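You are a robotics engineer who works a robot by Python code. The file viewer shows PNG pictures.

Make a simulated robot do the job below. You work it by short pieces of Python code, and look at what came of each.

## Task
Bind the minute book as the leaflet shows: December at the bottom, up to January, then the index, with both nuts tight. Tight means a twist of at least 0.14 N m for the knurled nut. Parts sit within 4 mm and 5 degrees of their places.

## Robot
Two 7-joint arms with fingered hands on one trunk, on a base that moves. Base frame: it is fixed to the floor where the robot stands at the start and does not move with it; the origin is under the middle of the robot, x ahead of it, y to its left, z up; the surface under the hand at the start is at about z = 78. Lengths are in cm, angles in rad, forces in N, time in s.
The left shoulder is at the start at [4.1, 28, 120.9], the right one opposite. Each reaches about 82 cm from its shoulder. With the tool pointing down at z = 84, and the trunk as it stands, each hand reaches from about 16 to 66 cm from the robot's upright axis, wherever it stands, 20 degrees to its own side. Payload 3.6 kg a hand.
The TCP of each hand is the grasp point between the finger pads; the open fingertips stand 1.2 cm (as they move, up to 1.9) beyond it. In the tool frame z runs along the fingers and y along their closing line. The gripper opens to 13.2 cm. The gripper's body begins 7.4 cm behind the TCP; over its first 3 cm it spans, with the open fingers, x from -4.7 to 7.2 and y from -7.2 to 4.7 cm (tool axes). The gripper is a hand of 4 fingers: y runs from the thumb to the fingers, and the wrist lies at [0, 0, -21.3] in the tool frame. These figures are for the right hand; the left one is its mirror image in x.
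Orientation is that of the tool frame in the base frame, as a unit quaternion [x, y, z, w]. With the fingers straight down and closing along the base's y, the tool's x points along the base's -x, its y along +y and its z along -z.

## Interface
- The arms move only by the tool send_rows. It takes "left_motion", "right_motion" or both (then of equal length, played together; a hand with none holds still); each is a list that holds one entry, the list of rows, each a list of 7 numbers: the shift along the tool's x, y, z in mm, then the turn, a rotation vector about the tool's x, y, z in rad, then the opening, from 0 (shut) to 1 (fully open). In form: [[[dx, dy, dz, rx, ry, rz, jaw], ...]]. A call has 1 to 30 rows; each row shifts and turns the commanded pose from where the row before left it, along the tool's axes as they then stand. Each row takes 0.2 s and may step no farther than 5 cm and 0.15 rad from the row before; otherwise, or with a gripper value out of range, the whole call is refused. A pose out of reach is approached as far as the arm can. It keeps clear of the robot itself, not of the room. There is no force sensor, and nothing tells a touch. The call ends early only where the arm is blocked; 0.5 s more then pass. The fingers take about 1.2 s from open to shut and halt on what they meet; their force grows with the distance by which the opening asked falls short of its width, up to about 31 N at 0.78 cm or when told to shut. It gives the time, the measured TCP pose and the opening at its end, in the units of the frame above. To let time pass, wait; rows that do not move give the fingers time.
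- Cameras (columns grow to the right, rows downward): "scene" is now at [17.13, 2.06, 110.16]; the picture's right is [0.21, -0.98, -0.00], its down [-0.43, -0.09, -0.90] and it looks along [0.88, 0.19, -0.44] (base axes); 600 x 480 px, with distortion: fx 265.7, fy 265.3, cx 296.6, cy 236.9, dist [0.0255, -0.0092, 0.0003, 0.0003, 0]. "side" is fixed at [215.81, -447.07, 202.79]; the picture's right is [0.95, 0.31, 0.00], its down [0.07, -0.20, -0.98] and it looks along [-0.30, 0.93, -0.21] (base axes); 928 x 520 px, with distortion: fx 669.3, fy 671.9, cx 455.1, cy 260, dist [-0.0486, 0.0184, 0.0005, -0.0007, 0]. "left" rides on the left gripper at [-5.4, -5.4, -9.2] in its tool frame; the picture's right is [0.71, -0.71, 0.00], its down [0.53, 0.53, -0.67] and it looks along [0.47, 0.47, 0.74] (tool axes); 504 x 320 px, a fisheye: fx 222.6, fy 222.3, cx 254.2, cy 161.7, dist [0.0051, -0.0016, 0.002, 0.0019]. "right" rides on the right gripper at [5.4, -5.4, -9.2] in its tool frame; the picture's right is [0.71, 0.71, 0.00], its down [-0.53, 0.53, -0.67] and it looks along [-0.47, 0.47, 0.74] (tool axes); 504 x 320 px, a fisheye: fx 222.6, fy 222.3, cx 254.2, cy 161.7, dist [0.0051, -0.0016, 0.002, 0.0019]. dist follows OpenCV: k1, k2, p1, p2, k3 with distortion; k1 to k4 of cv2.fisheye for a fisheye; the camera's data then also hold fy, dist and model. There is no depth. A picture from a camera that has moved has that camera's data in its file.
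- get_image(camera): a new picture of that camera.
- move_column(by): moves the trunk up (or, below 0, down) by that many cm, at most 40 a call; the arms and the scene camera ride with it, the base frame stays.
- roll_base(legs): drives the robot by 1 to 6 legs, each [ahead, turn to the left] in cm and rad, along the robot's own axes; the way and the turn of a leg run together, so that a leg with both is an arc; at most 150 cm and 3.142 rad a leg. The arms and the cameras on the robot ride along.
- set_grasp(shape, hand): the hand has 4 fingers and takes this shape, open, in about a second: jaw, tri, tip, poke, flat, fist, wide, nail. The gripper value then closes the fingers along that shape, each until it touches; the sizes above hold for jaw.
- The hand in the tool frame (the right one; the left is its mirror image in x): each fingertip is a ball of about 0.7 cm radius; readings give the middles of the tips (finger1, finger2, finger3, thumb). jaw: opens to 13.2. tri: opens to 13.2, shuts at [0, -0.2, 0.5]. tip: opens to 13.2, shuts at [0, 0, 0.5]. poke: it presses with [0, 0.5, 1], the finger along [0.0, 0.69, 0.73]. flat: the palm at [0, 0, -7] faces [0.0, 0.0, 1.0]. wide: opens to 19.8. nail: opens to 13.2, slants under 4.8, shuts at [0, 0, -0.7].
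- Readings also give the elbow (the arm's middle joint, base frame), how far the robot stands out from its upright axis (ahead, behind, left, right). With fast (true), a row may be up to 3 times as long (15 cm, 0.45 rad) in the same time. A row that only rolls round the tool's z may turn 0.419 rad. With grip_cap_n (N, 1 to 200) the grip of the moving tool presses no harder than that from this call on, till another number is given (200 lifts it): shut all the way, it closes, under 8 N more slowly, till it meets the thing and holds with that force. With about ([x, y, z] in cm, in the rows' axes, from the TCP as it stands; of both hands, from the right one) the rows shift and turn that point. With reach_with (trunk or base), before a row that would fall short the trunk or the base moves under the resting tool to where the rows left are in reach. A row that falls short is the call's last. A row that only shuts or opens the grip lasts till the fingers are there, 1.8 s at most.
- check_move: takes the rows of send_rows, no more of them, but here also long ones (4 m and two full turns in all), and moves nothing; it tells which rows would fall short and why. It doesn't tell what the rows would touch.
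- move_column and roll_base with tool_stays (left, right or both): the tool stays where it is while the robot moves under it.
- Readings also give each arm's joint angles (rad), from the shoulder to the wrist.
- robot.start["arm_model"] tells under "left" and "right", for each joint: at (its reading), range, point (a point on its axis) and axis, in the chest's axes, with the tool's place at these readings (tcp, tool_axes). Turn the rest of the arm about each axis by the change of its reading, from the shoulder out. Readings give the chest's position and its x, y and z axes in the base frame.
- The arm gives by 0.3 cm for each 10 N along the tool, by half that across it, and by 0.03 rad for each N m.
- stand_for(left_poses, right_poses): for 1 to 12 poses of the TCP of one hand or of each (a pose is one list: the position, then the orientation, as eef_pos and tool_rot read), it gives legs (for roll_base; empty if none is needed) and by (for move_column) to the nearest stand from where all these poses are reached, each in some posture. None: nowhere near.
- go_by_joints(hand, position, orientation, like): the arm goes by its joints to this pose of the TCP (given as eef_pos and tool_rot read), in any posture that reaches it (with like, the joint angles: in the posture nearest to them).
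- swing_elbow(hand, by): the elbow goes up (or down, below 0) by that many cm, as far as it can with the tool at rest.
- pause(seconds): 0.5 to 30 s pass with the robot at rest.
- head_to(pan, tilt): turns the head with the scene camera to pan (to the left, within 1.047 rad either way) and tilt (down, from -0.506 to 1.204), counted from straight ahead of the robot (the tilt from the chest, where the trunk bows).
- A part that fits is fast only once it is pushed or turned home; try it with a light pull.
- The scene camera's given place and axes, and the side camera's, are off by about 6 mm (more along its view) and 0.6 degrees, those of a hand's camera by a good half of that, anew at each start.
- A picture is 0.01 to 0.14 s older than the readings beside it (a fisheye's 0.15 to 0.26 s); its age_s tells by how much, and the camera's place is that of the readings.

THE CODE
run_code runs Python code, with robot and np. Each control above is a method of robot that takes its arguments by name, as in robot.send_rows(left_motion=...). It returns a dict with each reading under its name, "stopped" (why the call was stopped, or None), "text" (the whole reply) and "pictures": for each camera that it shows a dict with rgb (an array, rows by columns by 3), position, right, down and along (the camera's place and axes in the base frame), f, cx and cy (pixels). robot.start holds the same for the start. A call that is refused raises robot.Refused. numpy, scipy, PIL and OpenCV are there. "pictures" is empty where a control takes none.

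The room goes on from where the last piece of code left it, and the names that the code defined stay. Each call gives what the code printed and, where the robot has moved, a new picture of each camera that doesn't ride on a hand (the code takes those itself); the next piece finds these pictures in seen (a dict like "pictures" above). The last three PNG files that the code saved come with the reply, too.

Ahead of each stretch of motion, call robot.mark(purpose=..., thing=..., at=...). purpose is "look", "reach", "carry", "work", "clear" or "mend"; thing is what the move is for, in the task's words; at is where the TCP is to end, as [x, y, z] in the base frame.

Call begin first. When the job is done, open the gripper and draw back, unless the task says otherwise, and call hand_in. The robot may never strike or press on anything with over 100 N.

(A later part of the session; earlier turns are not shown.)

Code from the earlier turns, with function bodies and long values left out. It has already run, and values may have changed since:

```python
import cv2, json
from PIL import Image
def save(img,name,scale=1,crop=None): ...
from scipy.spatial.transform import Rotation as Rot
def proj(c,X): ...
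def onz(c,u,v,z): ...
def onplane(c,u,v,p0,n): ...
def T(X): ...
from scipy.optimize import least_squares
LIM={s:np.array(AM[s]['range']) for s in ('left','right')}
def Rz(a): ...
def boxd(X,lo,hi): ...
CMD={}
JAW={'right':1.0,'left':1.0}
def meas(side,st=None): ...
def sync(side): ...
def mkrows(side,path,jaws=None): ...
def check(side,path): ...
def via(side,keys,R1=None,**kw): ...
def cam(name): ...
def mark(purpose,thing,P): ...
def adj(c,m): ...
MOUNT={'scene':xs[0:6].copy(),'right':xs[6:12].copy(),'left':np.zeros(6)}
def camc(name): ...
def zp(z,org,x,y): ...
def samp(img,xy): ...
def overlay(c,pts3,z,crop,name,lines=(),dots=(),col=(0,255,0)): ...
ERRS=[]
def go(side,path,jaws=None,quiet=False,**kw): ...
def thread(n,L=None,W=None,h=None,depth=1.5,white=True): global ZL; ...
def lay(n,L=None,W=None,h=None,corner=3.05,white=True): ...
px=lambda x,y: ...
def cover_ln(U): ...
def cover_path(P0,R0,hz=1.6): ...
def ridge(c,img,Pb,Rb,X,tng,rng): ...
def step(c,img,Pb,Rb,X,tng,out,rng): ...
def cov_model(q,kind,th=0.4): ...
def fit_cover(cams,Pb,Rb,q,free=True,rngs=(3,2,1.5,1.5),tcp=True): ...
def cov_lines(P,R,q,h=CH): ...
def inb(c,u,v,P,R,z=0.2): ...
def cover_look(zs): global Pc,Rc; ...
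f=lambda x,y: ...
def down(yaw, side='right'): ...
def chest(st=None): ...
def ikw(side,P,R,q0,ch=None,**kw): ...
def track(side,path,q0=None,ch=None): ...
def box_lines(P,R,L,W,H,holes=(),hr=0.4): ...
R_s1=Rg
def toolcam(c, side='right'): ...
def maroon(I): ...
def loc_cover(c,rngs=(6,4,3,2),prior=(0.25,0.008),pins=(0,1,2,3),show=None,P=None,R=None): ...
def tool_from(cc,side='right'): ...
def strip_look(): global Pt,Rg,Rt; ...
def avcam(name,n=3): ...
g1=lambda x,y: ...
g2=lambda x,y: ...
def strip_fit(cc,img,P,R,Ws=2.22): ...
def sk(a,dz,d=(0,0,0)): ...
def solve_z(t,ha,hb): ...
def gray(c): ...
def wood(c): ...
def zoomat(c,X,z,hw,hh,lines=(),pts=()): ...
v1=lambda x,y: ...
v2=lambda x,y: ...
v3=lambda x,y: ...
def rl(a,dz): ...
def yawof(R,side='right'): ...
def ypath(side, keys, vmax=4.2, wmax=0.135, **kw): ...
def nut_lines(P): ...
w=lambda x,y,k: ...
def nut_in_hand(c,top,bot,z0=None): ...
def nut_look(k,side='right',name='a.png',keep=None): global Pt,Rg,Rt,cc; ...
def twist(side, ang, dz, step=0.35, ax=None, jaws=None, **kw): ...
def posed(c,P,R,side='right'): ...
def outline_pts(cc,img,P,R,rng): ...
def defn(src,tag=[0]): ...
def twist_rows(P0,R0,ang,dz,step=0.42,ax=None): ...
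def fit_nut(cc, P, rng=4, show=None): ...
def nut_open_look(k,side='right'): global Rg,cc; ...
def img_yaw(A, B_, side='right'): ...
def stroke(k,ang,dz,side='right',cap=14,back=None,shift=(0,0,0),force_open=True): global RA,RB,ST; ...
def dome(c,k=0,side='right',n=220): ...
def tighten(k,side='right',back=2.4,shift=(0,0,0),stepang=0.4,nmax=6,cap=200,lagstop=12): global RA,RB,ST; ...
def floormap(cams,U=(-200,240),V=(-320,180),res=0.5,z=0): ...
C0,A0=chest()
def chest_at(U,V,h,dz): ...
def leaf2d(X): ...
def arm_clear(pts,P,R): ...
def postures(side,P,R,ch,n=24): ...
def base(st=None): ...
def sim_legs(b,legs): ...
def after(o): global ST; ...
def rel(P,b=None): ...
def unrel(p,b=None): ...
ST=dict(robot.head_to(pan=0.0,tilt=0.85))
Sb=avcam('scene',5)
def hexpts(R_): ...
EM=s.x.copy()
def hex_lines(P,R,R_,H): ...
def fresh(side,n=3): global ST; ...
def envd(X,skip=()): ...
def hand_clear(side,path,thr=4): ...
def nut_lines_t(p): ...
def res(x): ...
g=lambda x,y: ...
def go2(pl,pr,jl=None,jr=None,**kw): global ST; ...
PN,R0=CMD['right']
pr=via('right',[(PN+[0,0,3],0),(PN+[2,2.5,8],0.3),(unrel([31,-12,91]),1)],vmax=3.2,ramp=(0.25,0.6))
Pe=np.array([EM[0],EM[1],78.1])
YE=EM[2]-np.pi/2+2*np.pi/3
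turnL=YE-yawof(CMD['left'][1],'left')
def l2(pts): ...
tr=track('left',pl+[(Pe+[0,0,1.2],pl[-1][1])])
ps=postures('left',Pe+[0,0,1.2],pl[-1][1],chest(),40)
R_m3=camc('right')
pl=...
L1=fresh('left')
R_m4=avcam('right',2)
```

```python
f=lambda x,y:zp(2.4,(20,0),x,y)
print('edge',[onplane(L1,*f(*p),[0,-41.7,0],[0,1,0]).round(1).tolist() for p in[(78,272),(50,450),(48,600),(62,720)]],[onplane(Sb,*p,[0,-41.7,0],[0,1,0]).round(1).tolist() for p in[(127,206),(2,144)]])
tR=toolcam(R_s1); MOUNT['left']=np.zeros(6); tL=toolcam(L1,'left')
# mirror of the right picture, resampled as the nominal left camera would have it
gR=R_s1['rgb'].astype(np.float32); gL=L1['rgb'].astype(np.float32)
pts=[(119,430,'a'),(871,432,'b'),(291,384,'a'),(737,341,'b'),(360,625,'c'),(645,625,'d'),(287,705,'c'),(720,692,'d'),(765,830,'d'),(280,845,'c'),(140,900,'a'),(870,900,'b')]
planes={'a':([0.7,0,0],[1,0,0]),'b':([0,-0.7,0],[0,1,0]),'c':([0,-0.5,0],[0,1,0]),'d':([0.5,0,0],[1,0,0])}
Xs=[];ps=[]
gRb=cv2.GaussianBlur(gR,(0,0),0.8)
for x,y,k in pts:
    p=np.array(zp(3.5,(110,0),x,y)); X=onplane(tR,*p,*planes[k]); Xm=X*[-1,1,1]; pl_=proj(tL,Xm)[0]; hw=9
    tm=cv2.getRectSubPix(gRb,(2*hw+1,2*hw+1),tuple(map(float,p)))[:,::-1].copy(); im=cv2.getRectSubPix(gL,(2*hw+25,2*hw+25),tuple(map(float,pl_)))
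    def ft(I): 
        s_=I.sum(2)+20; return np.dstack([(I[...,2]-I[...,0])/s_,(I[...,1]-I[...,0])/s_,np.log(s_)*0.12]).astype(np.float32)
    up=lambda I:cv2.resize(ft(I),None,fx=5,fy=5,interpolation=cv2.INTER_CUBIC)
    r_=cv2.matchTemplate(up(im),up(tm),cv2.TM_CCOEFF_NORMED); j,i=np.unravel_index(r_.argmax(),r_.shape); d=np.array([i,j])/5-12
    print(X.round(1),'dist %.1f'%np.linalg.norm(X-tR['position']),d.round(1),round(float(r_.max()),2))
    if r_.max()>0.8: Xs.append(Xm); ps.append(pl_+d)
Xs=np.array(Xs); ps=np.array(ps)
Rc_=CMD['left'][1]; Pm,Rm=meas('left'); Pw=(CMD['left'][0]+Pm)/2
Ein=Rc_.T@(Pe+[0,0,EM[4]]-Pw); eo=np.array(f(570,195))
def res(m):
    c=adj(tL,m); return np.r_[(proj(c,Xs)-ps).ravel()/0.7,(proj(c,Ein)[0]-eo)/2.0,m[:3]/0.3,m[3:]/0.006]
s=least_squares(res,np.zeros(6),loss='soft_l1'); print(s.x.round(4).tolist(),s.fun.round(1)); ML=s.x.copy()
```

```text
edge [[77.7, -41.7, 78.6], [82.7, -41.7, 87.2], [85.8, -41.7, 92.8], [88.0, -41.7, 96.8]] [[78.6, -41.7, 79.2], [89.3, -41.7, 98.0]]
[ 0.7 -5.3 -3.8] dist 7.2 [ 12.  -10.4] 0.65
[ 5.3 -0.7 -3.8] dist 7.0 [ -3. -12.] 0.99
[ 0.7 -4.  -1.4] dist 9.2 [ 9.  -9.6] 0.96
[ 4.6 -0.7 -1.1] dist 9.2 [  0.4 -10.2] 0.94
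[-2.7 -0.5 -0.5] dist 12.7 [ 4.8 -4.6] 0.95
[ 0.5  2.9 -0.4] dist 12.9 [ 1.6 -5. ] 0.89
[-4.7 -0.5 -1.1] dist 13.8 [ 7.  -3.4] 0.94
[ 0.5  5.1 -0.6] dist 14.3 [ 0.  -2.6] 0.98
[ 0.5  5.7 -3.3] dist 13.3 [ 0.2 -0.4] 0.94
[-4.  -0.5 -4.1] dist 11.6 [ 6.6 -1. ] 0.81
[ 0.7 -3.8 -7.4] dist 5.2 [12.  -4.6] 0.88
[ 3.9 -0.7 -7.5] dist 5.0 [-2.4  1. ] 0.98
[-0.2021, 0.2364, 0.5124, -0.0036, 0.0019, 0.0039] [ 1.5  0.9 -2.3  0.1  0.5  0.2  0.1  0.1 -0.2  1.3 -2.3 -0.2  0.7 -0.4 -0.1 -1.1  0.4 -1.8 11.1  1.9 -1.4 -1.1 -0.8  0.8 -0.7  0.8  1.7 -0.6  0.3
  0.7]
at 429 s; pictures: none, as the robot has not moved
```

```python
MOUNT['left']=ML; L1c=adj(L1,ML)
o=robot.swing_elbow(hand='left',by=-10); ST=dict(o); print(o['stopped'],T(ST['left_elbow']).round(0),np.round(ST['left_joint angles'],2),(meas('left')[0]-CMD['left'][0]).round(2))
R0=CMD['left'][1]
pl=via('left',[(Pe+[0,0,6],0),(Pe+[0,0,3.6],0)],vmax=2.8,rampout=(0.4,0.8))
tr=track('left',pl+[(Pe+[0,0,1.2],R0)]); print([round(l2(p),1) for q,e,p in tr])
go('left',pl,jaws=0.42)
L2=fresh('left'); t=toolcam(L2,'left'); Ein=R0.T@(Pe-CMD['left'][0])
a=zoomat(t,Ein,9,65,60,hex_lines(Ein,R0.T@Rz(EM[2]),EM[3],EM[4])[:1]); print(zoomat.org); Image.fromarray(a).save('a.png')
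```

```text
None [107. -48. 106.] [ 0.68  0.48 -0.92  1.81 -2.3   1.76 -0.37] [ 0.11 -0.01  0.03]
[np.float64(3.4), np.float64(3.6), np.float64(3.8), np.float64(4.0), np.float64(4.3)]
t 432.1 rows 4 TCP [ 93.74 -22.81  81.7 ] err [ 0.2  -0.25  0.  ] [-2. -2. -4.] w 5.5 q [ 0.63  0.46 -1.    1.68 -2.37  1.6  -0.42] elbow [109. -47. 105.] stopped None
(np.int64(192), np.int64(53))
at 433 s; pictures: scene, side, a.png
```

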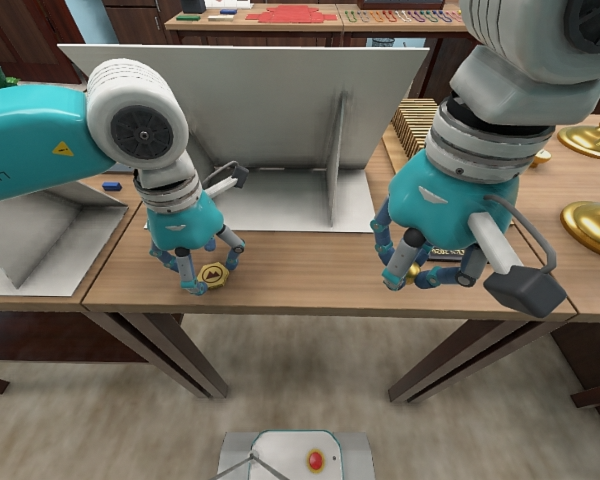

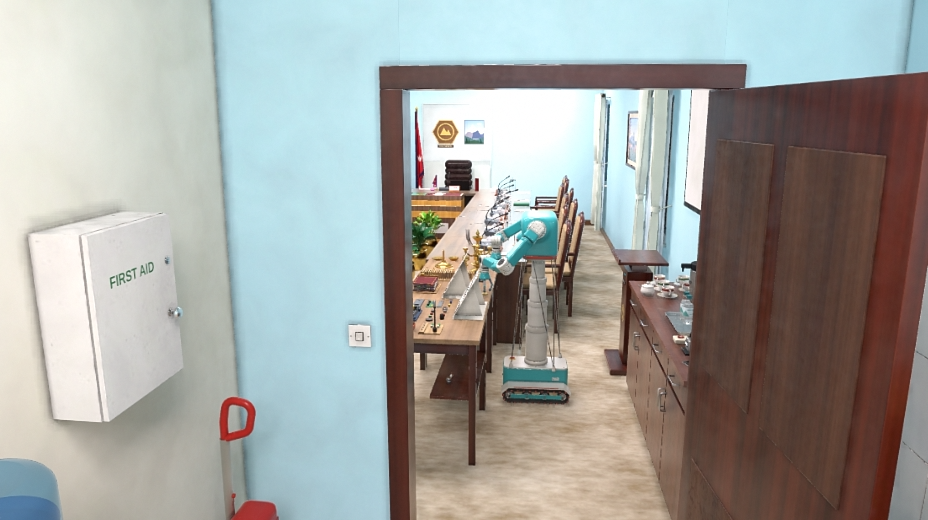

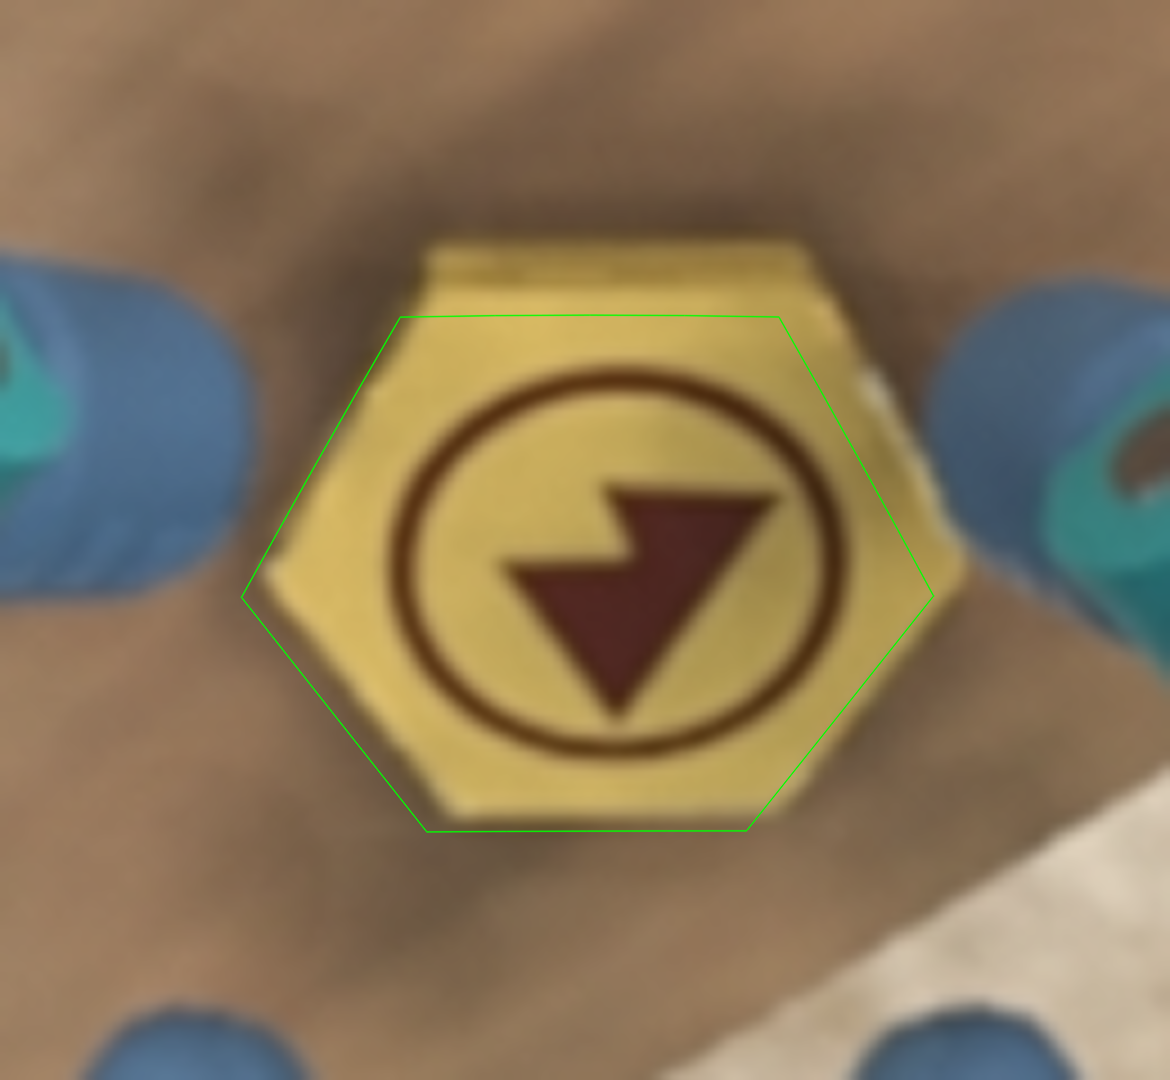

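```python
def edge_fit(c,segs,P,R,rng,sign=-1,chan=None):
    # brightness steps along the outward normals of model segments (X, tangent, outward)
    img=c['rgb'].astype(float); D=[]
    for X,tg,ou in segs:
        for i,pp,nn in step(c,img*sign,P,R,X,tg,ou,rng): D.append((X[i],pp,nn))
    return D
def ring_pts(c,P,R,r_,rng=3):
    img=255-c['rgb'].astype(float); D=[]
    for a in np.arange(0,2*np.pi,np.pi/24):
        X=np.array([[r_*np.cos(a),r_*np.sin(a),0]]); p=proj(c,P+X@R.T)[0]; tt=proj(c,P+(X+0.05*np.array([-np.sin(a),np.cos(a),0]))@R.T)[0]-p; tt/=np.linalg.norm(tt); n=np.array([-tt[1],tt[0]])
        s=np.arange(-rng-3,rng+3.01,.125); I=np.mean([samp(c['rgb'].astype(float),p+s[:,None]*n+k*tt) for k in(-.7,0,.7)],0); g=-I[:,:2].mean(1); j=24+np.argmax(g[24:-24]); lo,hi=j-24,j+25
        if not(I[lo,0]>1.25*I[lo,2] and I[hi-1,0]>1.25*I[hi-1,2] and I[j,0]>I[j,2]): continue
        base=np.linspace(g[lo],g[hi-1],hi-lo); h=g[lo:hi]-base
        if h.max()<25 or abs(g[lo]-g[hi-1])>0.45*h.max(): continue
        w=np.maximum(h-0.35*h.max(),0); D.append((X[0],p+n*(w@s[lo:hi])/w.sum(),n))
    return D
def hex_segs(R_,skip=()):
    V=hexpts(R_); out=[]
    for i in range(6):
        if i in skip: continue
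        a=np.linspace(0.12,0.88,9)[:,None]; tg=V[(i+1)%6]-V[i]; tg/=np.linalg.norm(tg); out.append((V[i]+a*(V[(i+1)%6]-V[i]),tg,np.array([tg[1],-tg[0],0])))
    return out
def fit_emb(c,P,R,R_=2.4,rr=1.45,free_r=False,tilt=0.004,skip=(0,),rngs=(4,2.5,2),zprior=None):
    for rng in rngs:
        D1=[d for d in edge_fit(c,hex_segs(R_,skip),P,R,rng) if (lambda I:I[0]>1.2*I[2])(samp(c['rgb'].astype(float),(d[1]-2*d[2])[None])[0]) and (lambda I:I[0]>I[2])(samp(c['rgb'].astype(float),(d[1]+2.5*d[2])[None])[0])]
        D2=ring_pts(c,P,R,rr,rng); D=D1+D2; X=np.array([d[0] for d in D]); pp=np.array([d[1] for d in D]); nn=np.array([d[2] for d in D]); isr=np.arange(len(D))>=len(D1)
        def res(x):
            R2=R@Rot.from_rotvec(x[3:6]).as_matrix(); Xs=X*np.where(isr,1+x[6],1)[:,None]; e=((proj(c,P+x[:3]+Xs@R2.T)-pp)*nn).sum(1)
            tl=np.cross(R2[:,2],UP(c)); return np.r_[np.sign(e)*0.3*np.sqrt(np.log1p((e/0.3)**2)),tl*0.3/tilt,x[6]*(0.01 if free_r else 1e3),0 if zprior is None else (P[2]+x[2]-zprior[0])/zprior[1]*0.3]
        s=least_squares(res,np.zeros(7)); P=P+s.x[:3]; R=R@Rot.from_rotvec(s.x[3:6]).as_matrix(); rr*=1+s.x[6]
    print('emblem: edge',len(D1),'ring',len(D2),'rms %.2f'%s.fun[:len(D)].std(),'P',P.round(3),'rr %.3f'%rr); return P,R,rr,pp
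UP=lambda c:np.array([0,0,1.])
Rin=R0.T@Rz(EM[2])
t2=toolcam(L2,'left'); t1=toolcam(L1,'left')
Pa,Ra,rr,pp=fit_emb(t2,Ein-[0,0,0.65]+R0.T@[-0.2,0.2,0],Rin,free_r=True)
Pb_,Rb2,rr1,_=fit_emb(t1,Pa+[0.2,0,5.9],Ra,rr=rr,free_r=True)
print('moved',(Pb_-Pa).round(2),'cmd 5.9, read',87.59-81.70, 'yaw vs scene',Rot.from_matrix(Rin.T@Ra).as_rotvec().round(3))
overlay(t2,[],9,(192,53,322,173),'a.png',hex_lines(Pa-Ra@[0,0,0.6],Ra,2.4,0.6),pp);
```

```text
emblem: edge 17 ring 48 rms 0.10 P [-0.   -0.29  2.82] rr 1.469
emblem: edge 45 ring 47 rms 0.16 P [-0.06 -0.25  8.62] rr 1.457
moved [-0.05  0.04  5.8 ] cmd 5.9, read 5.890000000000001 yaw vs scene [ 0.   -0.    0.01]
at 433 s; pictures: a.png
```

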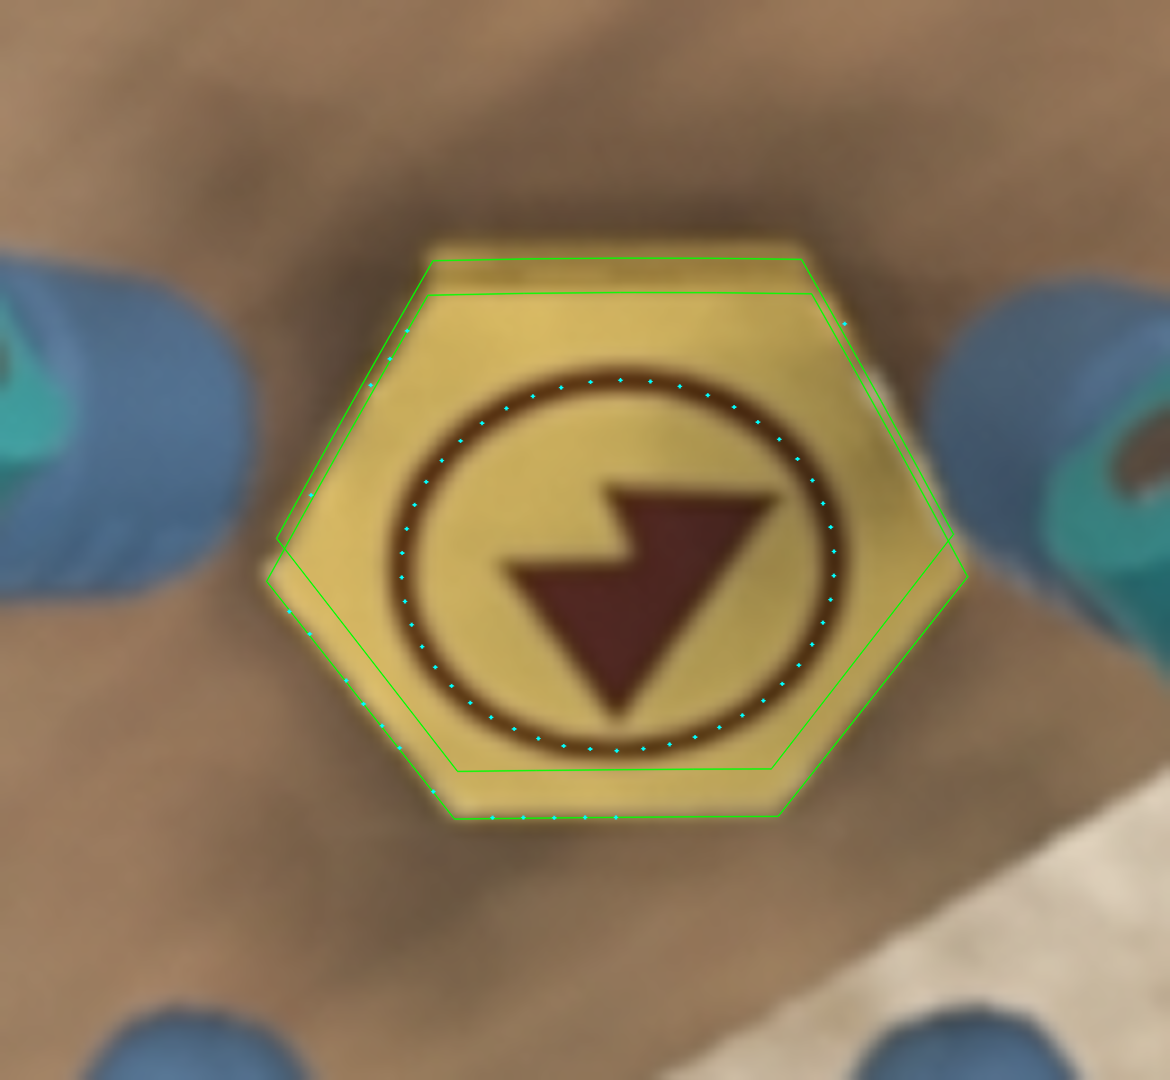

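```python
EH=0.78; ERR_=rr
P0,R0=CMD['left']; Pg=P0+R0@[Pa[0],Pa[1]*0.9,0]; Pg[2]=79.24
go('left',[(Pg+[0,0,1.4],R0),(Pg+[0,0,0.45],R0),(Pg,R0)],jaws=0.42); print(ST['left_fingertips'])
go('left',[(Pg,R0)],jaws=0.2,grip_cap_n=16); print(ST['left_fingertips'])
L3=camc('left')
mark('carry','emblem',[52.9,-13.5,86.3])
go('left',[(Pg+[0,0,0.6],R0),(Pg+[0,0,1.7],R0),(Pg+[0,0,3.0],R0)])
L4=fresh('left'); print(ST['left_fingertips'])
ims=[]
for c in(L3,L4):
    t=toolcam(c,'left'); Pi,Ri,_,pp=fit_emb(t,np.array([0,0,0.38]),Ra,rr=ERR_,tilt=0.05,rngs=(6,4,2.5,2)); print(Rot.from_matrix(Ri@Ra.T).as_rotvec(degrees=True).round(1))
    ims.append(overlay(t,[],6,(195,80,320,200),None,hex_lines(Pi-Ri@[0,0,EH],Ri,2.4,EH)[:1],pp))
Image.fromarray(np.hstack(ims)).save('a.png')
```

```text
t 433.7 rows 3 TCP [ 93.67 -22.51  79.25] err [ 0.15 -0.21  0.01] [-2.  0. -2.] w 5.5 q [ 0.61  0.43 -1.    1.6  -2.41  1.55 -0.46] elbow [110. -46. 103.] stopped None
[[-3.38, 0.02, 0.51], [-0.02, 3.43, 0.43], [3.34, 0.02, 0.48], [-0.03, -3.42, 0.47]]
t 435.0 rows 1 TCP [ 93.68 -22.54  79.21] err [ 0.16 -0.25 -0.03] [-2. -2. -2.] w 3.89 q [ 0.61  0.43 -1.01  1.6  -2.41  1.55 -0.46] elbow [110. -46. 103.] stopped None
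[[-2.62, 0.0, 0.58], [-0.01, 2.63, 0.53], [2.55, 0.03, 0.51], [0.0, -2.38, 0.51]]
t 436.2 rows 3 TCP [ 93.55 -22.51  82.18] err [ 0.03 -0.22 -0.06] [-0. -2. -2.] w 3.89 q [ 0.64  0.46 -0.98  1.68 -2.37  1.62 -0.42] elbow [109. -47. 104.] stopped None
[[-2.62, 0.0, 0.58], [-0.01, 2.63, 0.53], [2.55, 0.03, 0.51], [0.0, -2.38, 0.51]]
emblem: edge 6 ring 48 rms 0.08 P [0.06 0.19 0.27] rr 1.469
[ 0.1 -0.2  0. ]
Traceback (most recent call last):
  File "code155", line 11, in <module>
    t=toolcam(c,'left'); Pi,Ri,_,pp=fit_emb(t,np.array([0,0,0.38]),Ra,rr=ERR_,tilt=0.05,rngs=(6,4,2.5,2)); print(Rot.from_matrix(Ri@Ra.T).as_rotvec(degrees=True).round(1))
                                    ~~~~~~~^^^^^^^^^^^^^^^^^^^^^^^^^^^^^^^^^^^^^^^^^^^^^^^^^^^^^^^^^^^^^^
  File "code154", line 30, in fit_emb
    s=least_squares(res,np.zeros(7)); P=P+s.x[:3]; R=R@Rot.from_rotvec(s.x[3:6]).as_matrix(); rr*=1+s.x[6]
  File "code154", line 28, in res
    R2=R@Rot.from_rotvec(x[3:6]).as_matrix(); Xs=X*np.where(isr,1+x[6],1)[:,None]; e=((proj(c,P+x[:3]+Xs@R2.T)-pp)*nn).sum(1)
                                                                                                      ~~^~~~~
ValueError: matmul: Input operand 1 has a mismatch in its core dimension 0, with gufunc signature (n?,k),(k,m?)->(n?,m?) (size 3 is different from 0)
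at 437 s; pictures: scene, side
```

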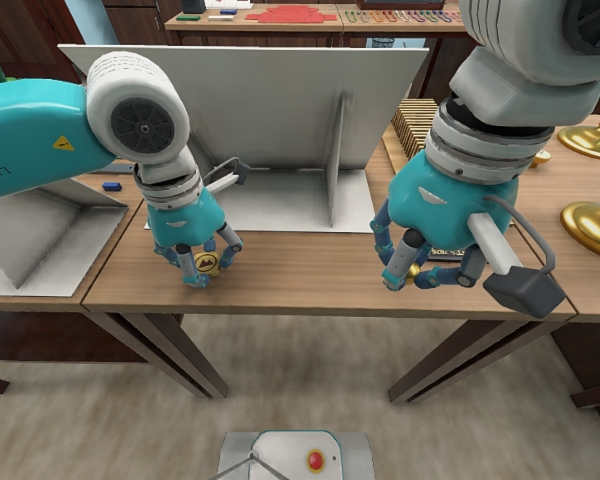

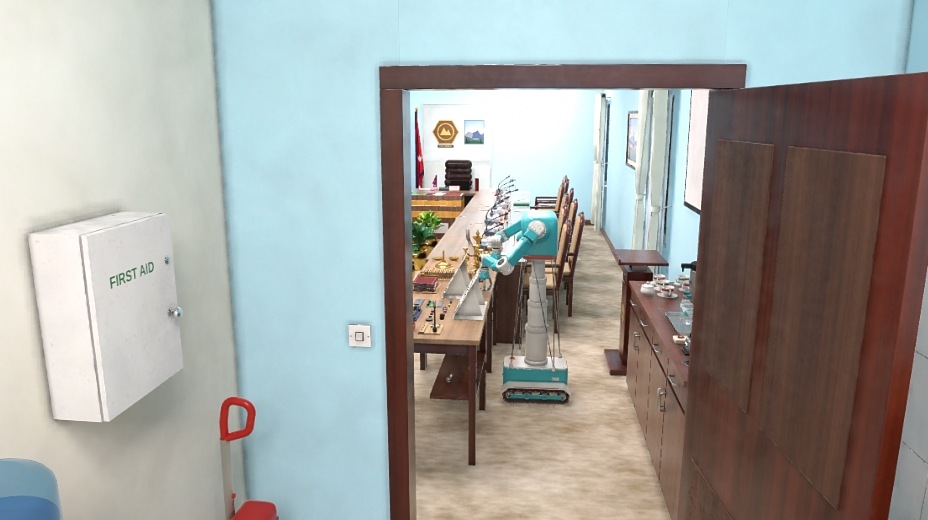

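```python
import inspect
L5=avcam('left',3)
save(np.vstack([L3['rgb'].astype(np.uint8),L5['rgb'].astype(np.uint8)]),'a.png',2)
print(Pa,Ra,Pi,Ri, Pb_)
print(meas('left'),meas('right'),base())
```

```text
[-0.   -0.29  2.82] [[-0.27 -0.96  0.  ]
 [-0.96  0.27  0.  ]
 [-0.   -0.   -1.  ]] [0.06 0.19 0.26] [[-0.27 -0.96  0.  ]
 [-0.96  0.27  0.  ]
 [-0.   -0.   -1.  ]] [-0.06 -0.25  8.62]
(array([ 93.55, -22.52,  82.16]), array([[ 1.  ,  0.06,  0.  ],
       [ 0.06, -1.  , -0.  ],
       [ 0.  ,  0.  , -1.  ]])) (array([100.36,   1.84,  90.86]), array([[ 0.71, -0.71, -0.  ],
       [-0.71, -0.71,  0.  ],
       [-0.  ,  0.  , -1.  ]])) [131.34  -9.76  -3.13]
at 437 s; pictures: a.png
```

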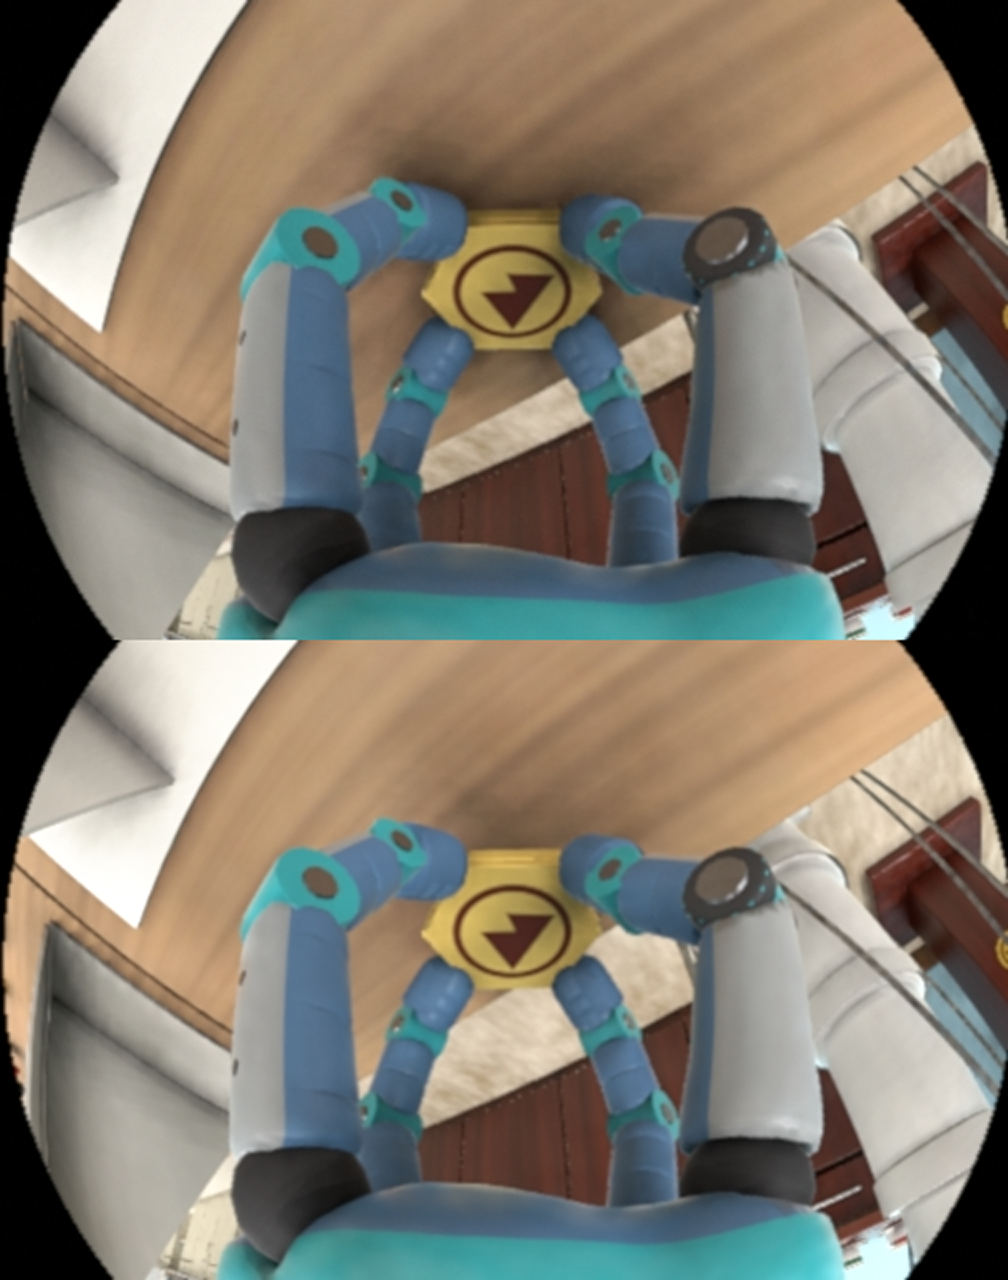

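```python
Pi2,Ri2,_,_=fit_emb(toolcam(L5,'left'),Pi,Ri,rr=ERR_,tilt=1.0)
print(Ri2.round(3), Rot.from_matrix(Ri2@Ri.T).as_rotvec().round(3))
Pi3,Ri3,_,_=fit_emb(toolcam(L3,'left'),Pi,Ri,rr=ERR_,tilt=1.0)
print(Rot.from_matrix(Ri3@Ri.T).as_rotvec().round(3))
print(ST['left_joint angles'],ST['right_joint angles'])
print([j['range'] for j in robot.start['arm_model']['left']['joints']] if 'joints' in robot.start['arm_model']['left'] else robot.start['arm_model']['left'])
```

```text
emblem: edge 0 ring 48 rms 0.04 P [-0.95 -0.79 -1.51] rr 1.469
[[ 0.38 -0.93  0.01]
 [-0.93 -0.38  0.  ]
 [ 0.   -0.01 -1.  ]] [-0.   -0.    0.66]
emblem: edge 6 ring 48 rms 0.08 P [0.06 0.19 0.27] rr 1.469
[ 0. -0. -0.]
[0.635, 0.457, -0.983, 1.684, -2.37, 1.621, -0.424] [0.853, 0.599, -1.182, 2.093, 1.005, -1.691, 0.759]
{'at': [1.07425, 1.33797, -0.49079, 1.98898, -1.33902, 2.01097, -0.63286], 'range': [[-1.15192, 2.96706], [-0.40143, 2.56563], [-2.56563, 2.56563], [0.03491, 2.51327], [-2.86234, 2.86234], [-2.00713, 2.00713], [-3.00197, 3.00197]], 'point': [[1.89, 21.45, 0.15], [3.66, 27.94, 1.16], [7.84, 36.32, 1.38], [19.86, 54.68, 3.32], [26.84, 49.87, 7.96], [37.18, 35.58, 16.47], [37.27, 35.58, 10.97]], 'axis': [[0.0003, -0.9553, -0.2956], [0.4756, -0.2599, 0.8404], [-0.4466, -0.8944, -0.0238], [0.4442, -0.1985, -0.8737], [-0.5285, 0.7294, -0.4344], [0.8061, 0.5916, 0.0126], [-0.0157, 0.0, 0.9999]], 'slides': [False, False, False, False, False, False, False], 'tcp': [37.52, 35.58, -4.82], 'tool_axes': [[-0.9999, -0.0001, -0.0157], [-0.0001, 1.0, 0.0], [0.0157, 0.0, -0.9999]]}
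at 437 s; pictures: none, as the robot has not moved
```

```python
for c in (L3,L4,L5): print({k:v for k,v in c.items() if k!='rgb'}, c['rgb'].dtype)
a=np.linspace(0,2*np.pi,60); X=np.c_[ERR_*np.cos(a),ERR_*np.sin(a),0*a]
ims=[]
for c in (L3,L4,L5):
    tc=toolcam(c,'left'); p=proj(tc,Pi+X@Ri.T); im=cv2.resize(c['rgb'].astype(np.uint8)[90:190,190:320],None,fx=6,fy=6,interpolation=cv2.INTER_CUBIC)
    for q in p: cv2.circle(im,tuple(((q-[190,90]+.5)*6).astype(int)),1,(0,255,0),-1)
    ims.append(im)
Image.fromarray(np.vstack(ims)).save('a.png')
```

```text
{'position': array([ 88.22, -18.05,  88.22]), 'right': array([0.66, 0.75, 0.  ]), 'down': array([ 0.55, -0.49,  0.67]), 'along': array([ 0.51, -0.44, -0.74]), 'f': 222.6, 'cx': 254.2, 'cy': 161.7, 'fy': 222.3, 'dist': array([ 0.01, -0.  ,  0.  ,  0.  ]), 'model': 'fisheye', 'age_s': 0.23} uint8
{'position': array([ 88.17, -17.99,  91.36]), 'right': array([0.67, 0.75, 0.  ]), 'down': array([ 0.55, -0.49,  0.67]), 'along': array([ 0.5 , -0.45, -0.74]), 'f': 222.6, 'cx': 254.2, 'cy': 161.7, 'fy': 222.3, 'dist': array([ 0.01, -0.  ,  0.  ,  0.  ]), 'model': 'fisheye', 'age_s': 0.23} uint8
{'position': array([ 88.17, -17.99,  91.36]), 'right': array([0.67, 0.75, 0.  ]), 'down': array([ 0.55, -0.49,  0.67]), 'along': array([ 0.5 , -0.45, -0.74]), 'f': 222.6, 'cx': 254.2, 'cy': 161.7, 'fy': 222.3, 'dist': array([ 0.01, -0.  ,  0.  ,  0.  ]), 'model': 'fisheye', 'age_s': 0.23} uint8
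at 437 s; pictures: a.png
```

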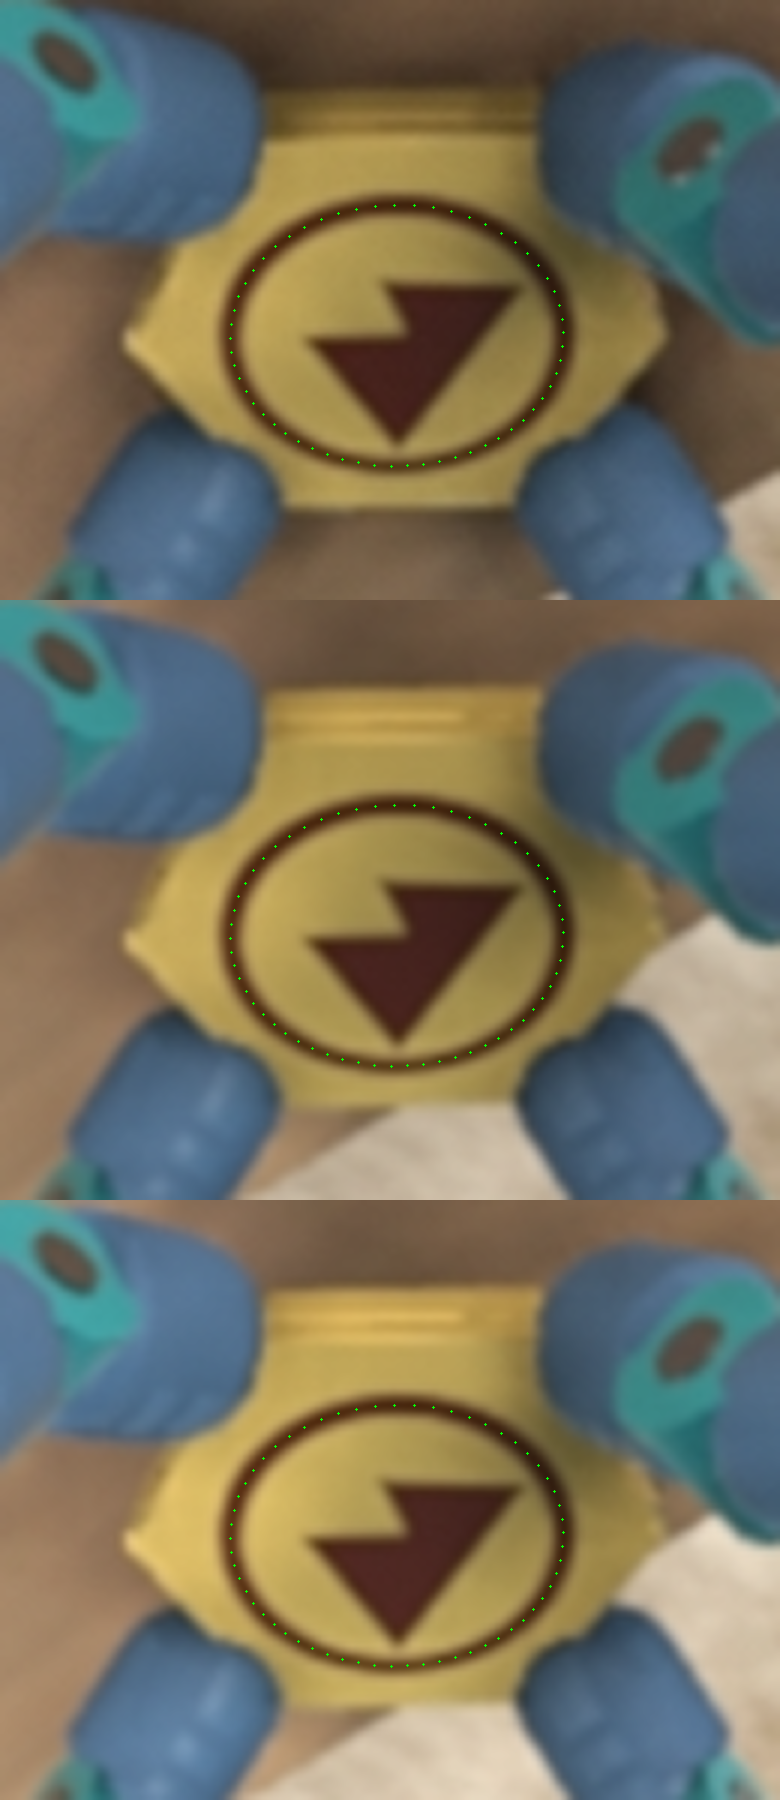

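```python
Pc=unrel([31,12,91]); pth=via('left',[((95,-22.4,87),0.5),(Pc,1)])
print(len(pth),hand_clear('left',pth,6)); print([ (q.round(2),p[3].round(0)) for q,e,p in track('left',pth)][-1]); print(check('left',pth)[:300])
print(ST['stands out'], chest()[0], C0, ST['robot x, y, heading'])
dz0=chest()[0][2]-C0[2]
qR=np.array(ST['right_joint angles']); qL=np.array(ST['left_joint angles'])
print(LIM['right'].round(2))
for st in [(11.25,7.1,0.45),(9,0,0.2),(12,0,0.1),(14,-1,0),(15,-1,-0.2)]:
  for dz in (dz0,dz0-5,):
    ch=chest_at(*st,dz); q=qR.copy(); P0=np.array([st[0],st[1],0])+Rz(st[2])@[31,-12,91]; P1=np.array([54.2,-1.9,87.3])
    for s in np.linspace(0,1,12):
        q,e,pts=ikw('right',P0+(P1-P0)*s,down(st[2]+np.pi),q,ch)
    print(st,round(dz,1),q.round(2),round(e,2),'elbow',pts[3].round(0),'clear',np.round(arm_clear(pts,P1,None),1))
```

```text
5 {'h_table': 4.8, 'a_leaf2': 1.7}
(array([ 0.62,  0.5 , -0.93,  2.09, -2.29,  1.9 , -0.18]), array([109., -49., 105.]))
every row is in reach
[46.1, 25.9, 44.7, 46.2] [131.32  -9.2  126.3 ] [ 11.24   7.06 126.36] [130.66, 16.53, -2.932]
[[-1.15  2.97]
 [-0.4   2.57]
 [-2.57  2.57]
 [ 0.03  2.51]
 [-2.86  2.86]
 [-2.01  2.01]
 [-3.    3.  ]]
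(11.25, 7.1, 0.45) -0.1 [ 0.7   1.01 -1.12  2.04  1.06 -1.41  0.35] 0.0 elbow [ 52. -30. 115.] clear [12.  32.3]
(11.25, 7.1, 0.45) -5.1 [ 0.73  1.06 -1.01  2.13  1.15 -1.52  0.37] 0.0 elbow [ 52. -31. 111.] clear [12.  32.3]
(9, 0, 0.2) -0.1 [ 0.96  0.48 -1.16  1.51  1.07 -1.5   0.36] 0.0 elbow [ 45. -29. 112.] clear [12.  32.3]
(9, 0, 0.2) -5.1 [ 1.01  0.52 -1.1   1.6   1.13 -1.6   0.4 ] 0.0 elbow [ 46. -30. 109.] clear [12.  32.3]
(12, 0, 0.1) -0.1 [ 0.98  0.37 -1.18  1.5   1.03 -1.53  0.45] 0.0 elbow [ 45. -29. 111.] clear [12.  32.3]
(12, 0, 0.1) -5.1 [ 1.03  0.41 -1.12  1.59  1.1  -1.62  0.5 ] 0.0 elbow [ 46. -30. 108.] clear [12.  32.3]
(14, -1, 0) -0.1 [ 1.    0.23 -1.2   1.42  1.01 -1.54  0.52] 0.0 elbow [ 44. -29. 111.] clear [12.  32.3]
(14, -1, 0) -5.1 [ 1.07  0.27 -1.15  1.52  1.08 -1.63  0.57] 0.0 elbow [ 46. -30. 108.] clear [12.  32.3]
(15, -1, -0.2) -0.1 [ 1.07 -0.   -1.21  1.2   0.99 -1.53  0.55] 0.0 elbow [ 40. -27. 111.] clear [12.  32.3]
(15, -1, -0.2) -5.1 [ 1.14  0.04 -1.17  1.31  1.06 -1.62  0.61] 0.0 elbow [ 41. -28. 109.] clear [12.  32.3]
at 437 s; pictures: scene, side
```

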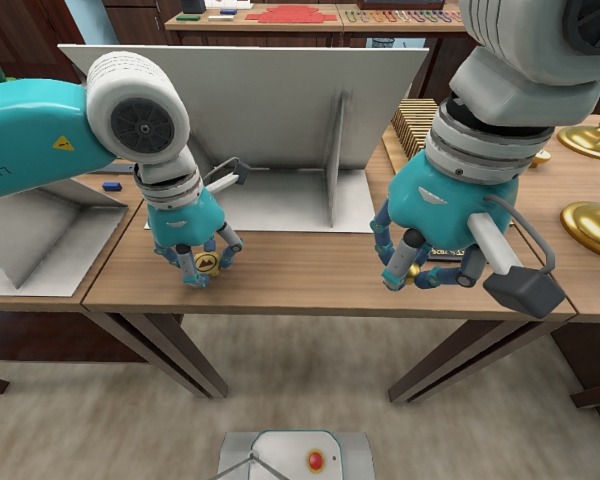

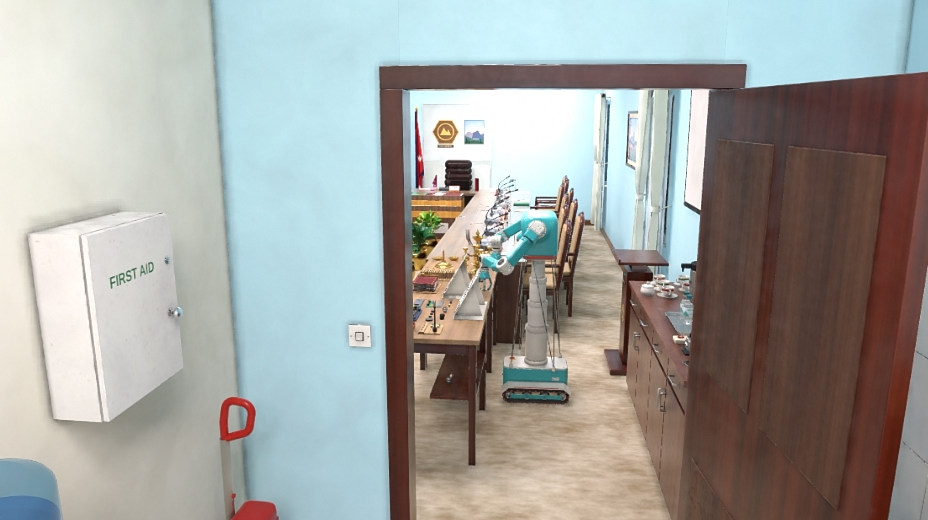

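```python
Sd2=cam('side')
for n_,p in (('chair',(547,330)),('chair',(571,316)),('lect',(607,376)),('lect',(605,351)),('sideb',(628,392)),('sideb',(680,519)),('leg',(472,465)),('leg',(483,410))):
    print(n_,onz(Sd2,p,0).round(0))
mark('carry','emblem',Pc)
go('left',pth)
print(ST['stands out'])
print(sim_legs(base(),[[-22.5,np.pi/2-0.011],[126,0],[60,-np.pi/2],[66,0],[60,-np.pi/2],[100,0]]))
```

```text
Traceback (most recent call last):
  File "code161", line 3, in <module>
    print(n_,onz(Sd2,p,0).round(0))
             ~~~^^^^^^^^^
TypeError: onz() missing 1 required positional argument: 'z'
at 437 s; pictures: none, as the robot has not moved
```

```python
for n_,p in (('chair',(547,330)),('chair',(571,316)),('lect',(607,376)),('lect',(605,351)),('sideb',(628,392)),('sideb',(680,519)),('leg',(472,465)),('leg',(483,410))):
    print(n_,np.round(onz(Sd2,p[0],p[1],0)))
mark('carry','emblem',Pc)
go('left',pth)
print(ST['stands out'])
print(sim_legs(base(),[[-22.5,np.pi/2-0.011],[126,0],[60,-np.pi/2],[66,0],[60,-np.pi/2],[100,0]]))
```

```text
chair [141. 136.   0.]
chair [166. 184.   0.]
lect [186.  25.   0.]
lect [190.  83.  -0.]
sideb [198.  -5.   0.]
sideb [ 203. -166.    0.]
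leg [  92. -123.    0.]
leg [ 93. -47.   0.]
t 438.2 rows 5 TCP [100.61 -22.36  91.06] err [ 0.16 -0.31  0.06] [-2.  0. -2.] w 3.89 q [ 0.78  0.61 -1.1   2.12 -2.17  1.75 -0.04] elbow [106. -51. 109.] stopped None
[39.0, 25.7, 47.4, 46.2]
[(np.float64(145.6), np.float64(4.6), np.float64(-1.572)), (np.float64(145.4), np.float64(-121.4), np.float64(-1.572)), (np.float64(107.2), np.float64(-159.5), np.float64(-3.143)), (np.float64(41.2), np.float64(-159.4), np.float64(-3.143)), (np.float64(3.1), np.float64(-121.2), np.float64(-4.714)), (np.float64(3.2), np.float64(-21.2), np.float64(-4.714))]
at 438 s; pictures: scene, side
```

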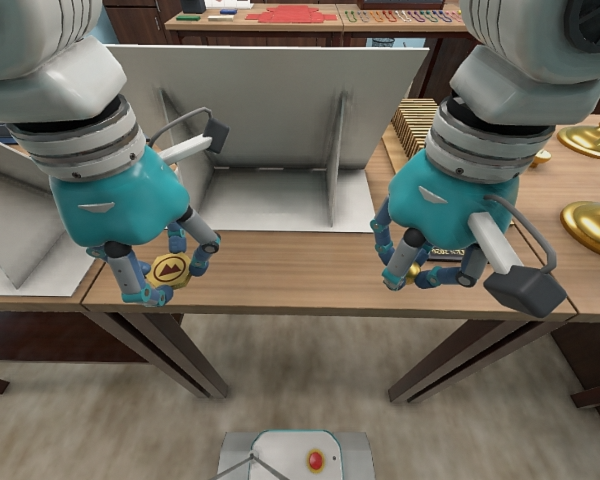

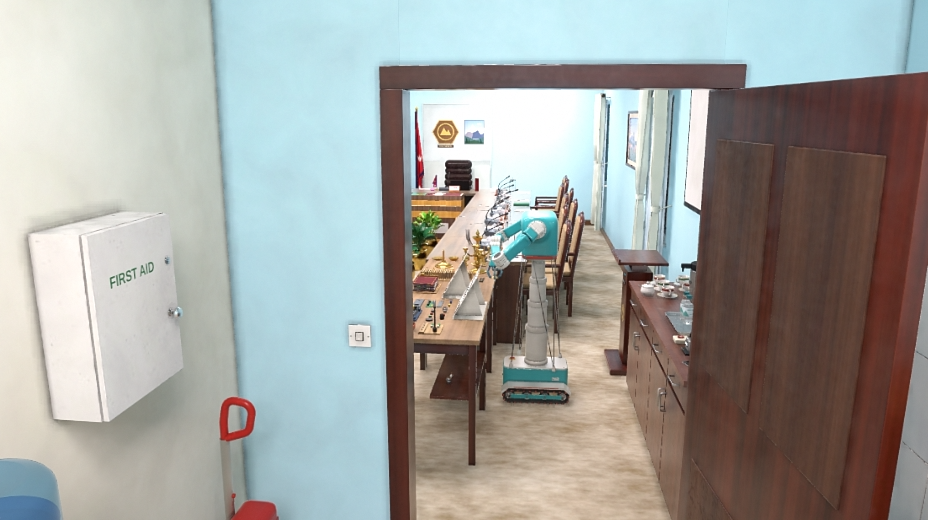

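```python
print(T(ST['right_elbow']).round(0))
mark('carry','second knurled nut and emblem',[54.2,-1.9,91])
o=robot.head_to(pan=0,tilt=0.6)
after(robot.roll_base(legs=[[-22.5,np.pi/2-0.011]]))
```

```text
[104.  31. 110.]
t 444.3 base [140.14   5.05  -1.57] stopped None out [39.1, 25.8, 47.6, 45.9]
at 444 s; pictures: scene, side
```

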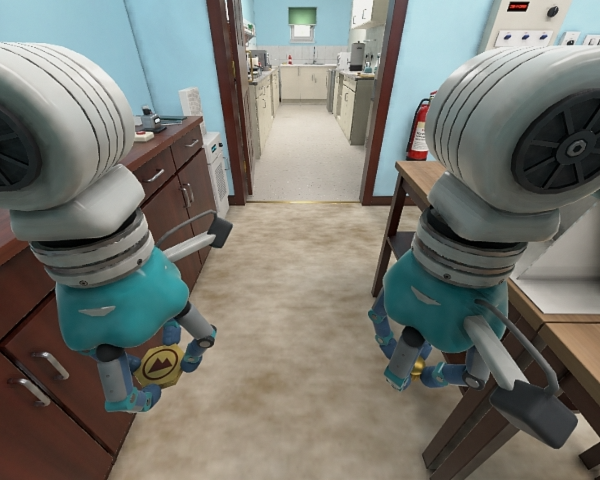

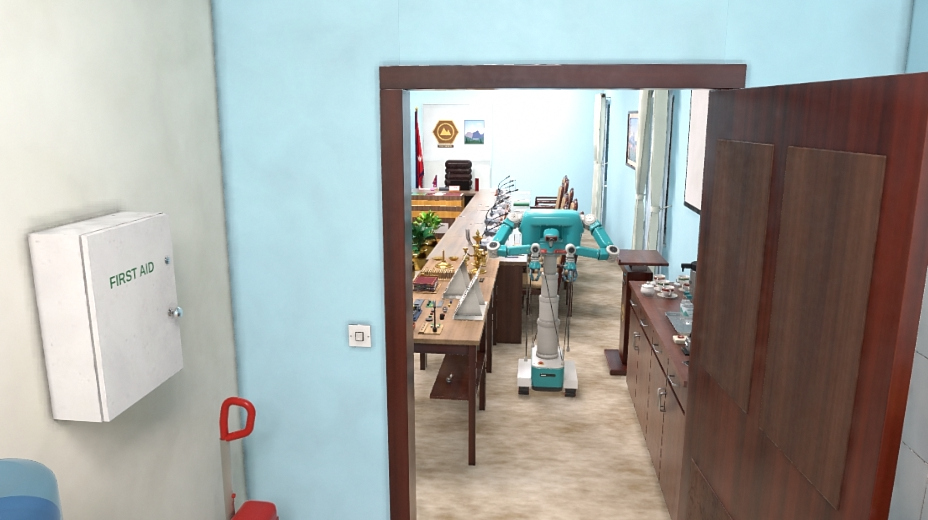

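```python
legs=[[10,0.11],[113,-0.11]]
print(sim_legs(base(),legs), T(ST['right_elbow']).round(0))
after(robot.roll_base(legs=legs))
```

```text
[(np.float64(140.7), np.float64(-4.9), np.float64(-1.463)), (np.float64(146.6), np.float64(-117.7), np.float64(-1.573))] [100. -22. 110.]
t 451.4 base [ 145.71 -118.3    -1.58] stopped None out [39.1, 25.3, 47.6, 45.9]
at 451 s; pictures: scene, side
```

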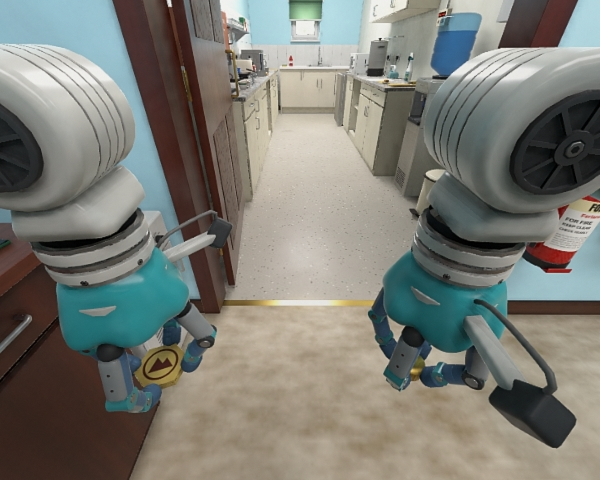

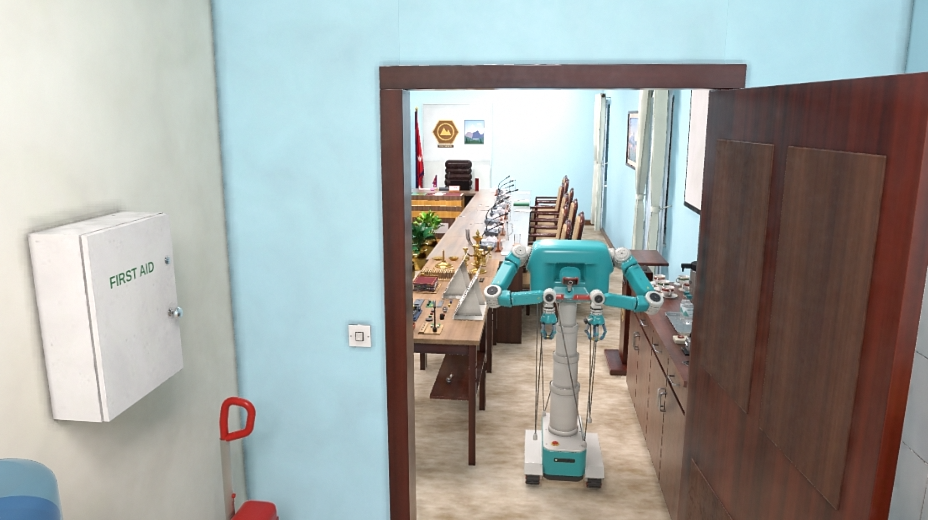

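```python
legs=[[38*0.9,-0.9]]
print(sim_legs(base(),legs))
after(robot.roll_base(legs=legs))
b=base(); a=-( (b[2]-(-np.pi))%(2*np.pi)); r=(b[1]+157)/(1-np.cos(a)); print(a,r,sim_legs(b,[[-a*r,a]]))
```

```text
[(np.float64(131.1), np.float64(-148.0), np.float64(-2.478))]
t 454.8 base [ 132.91 -150.2    -2.48] stopped None out [39.1, 26.1, 47.5, 46.0]
-0.662592653589793 32.140816860149044 [(np.float64(113.1), np.float64(-157.0), np.float64(-3.142))]
at 455 s; pictures: scene, side
```

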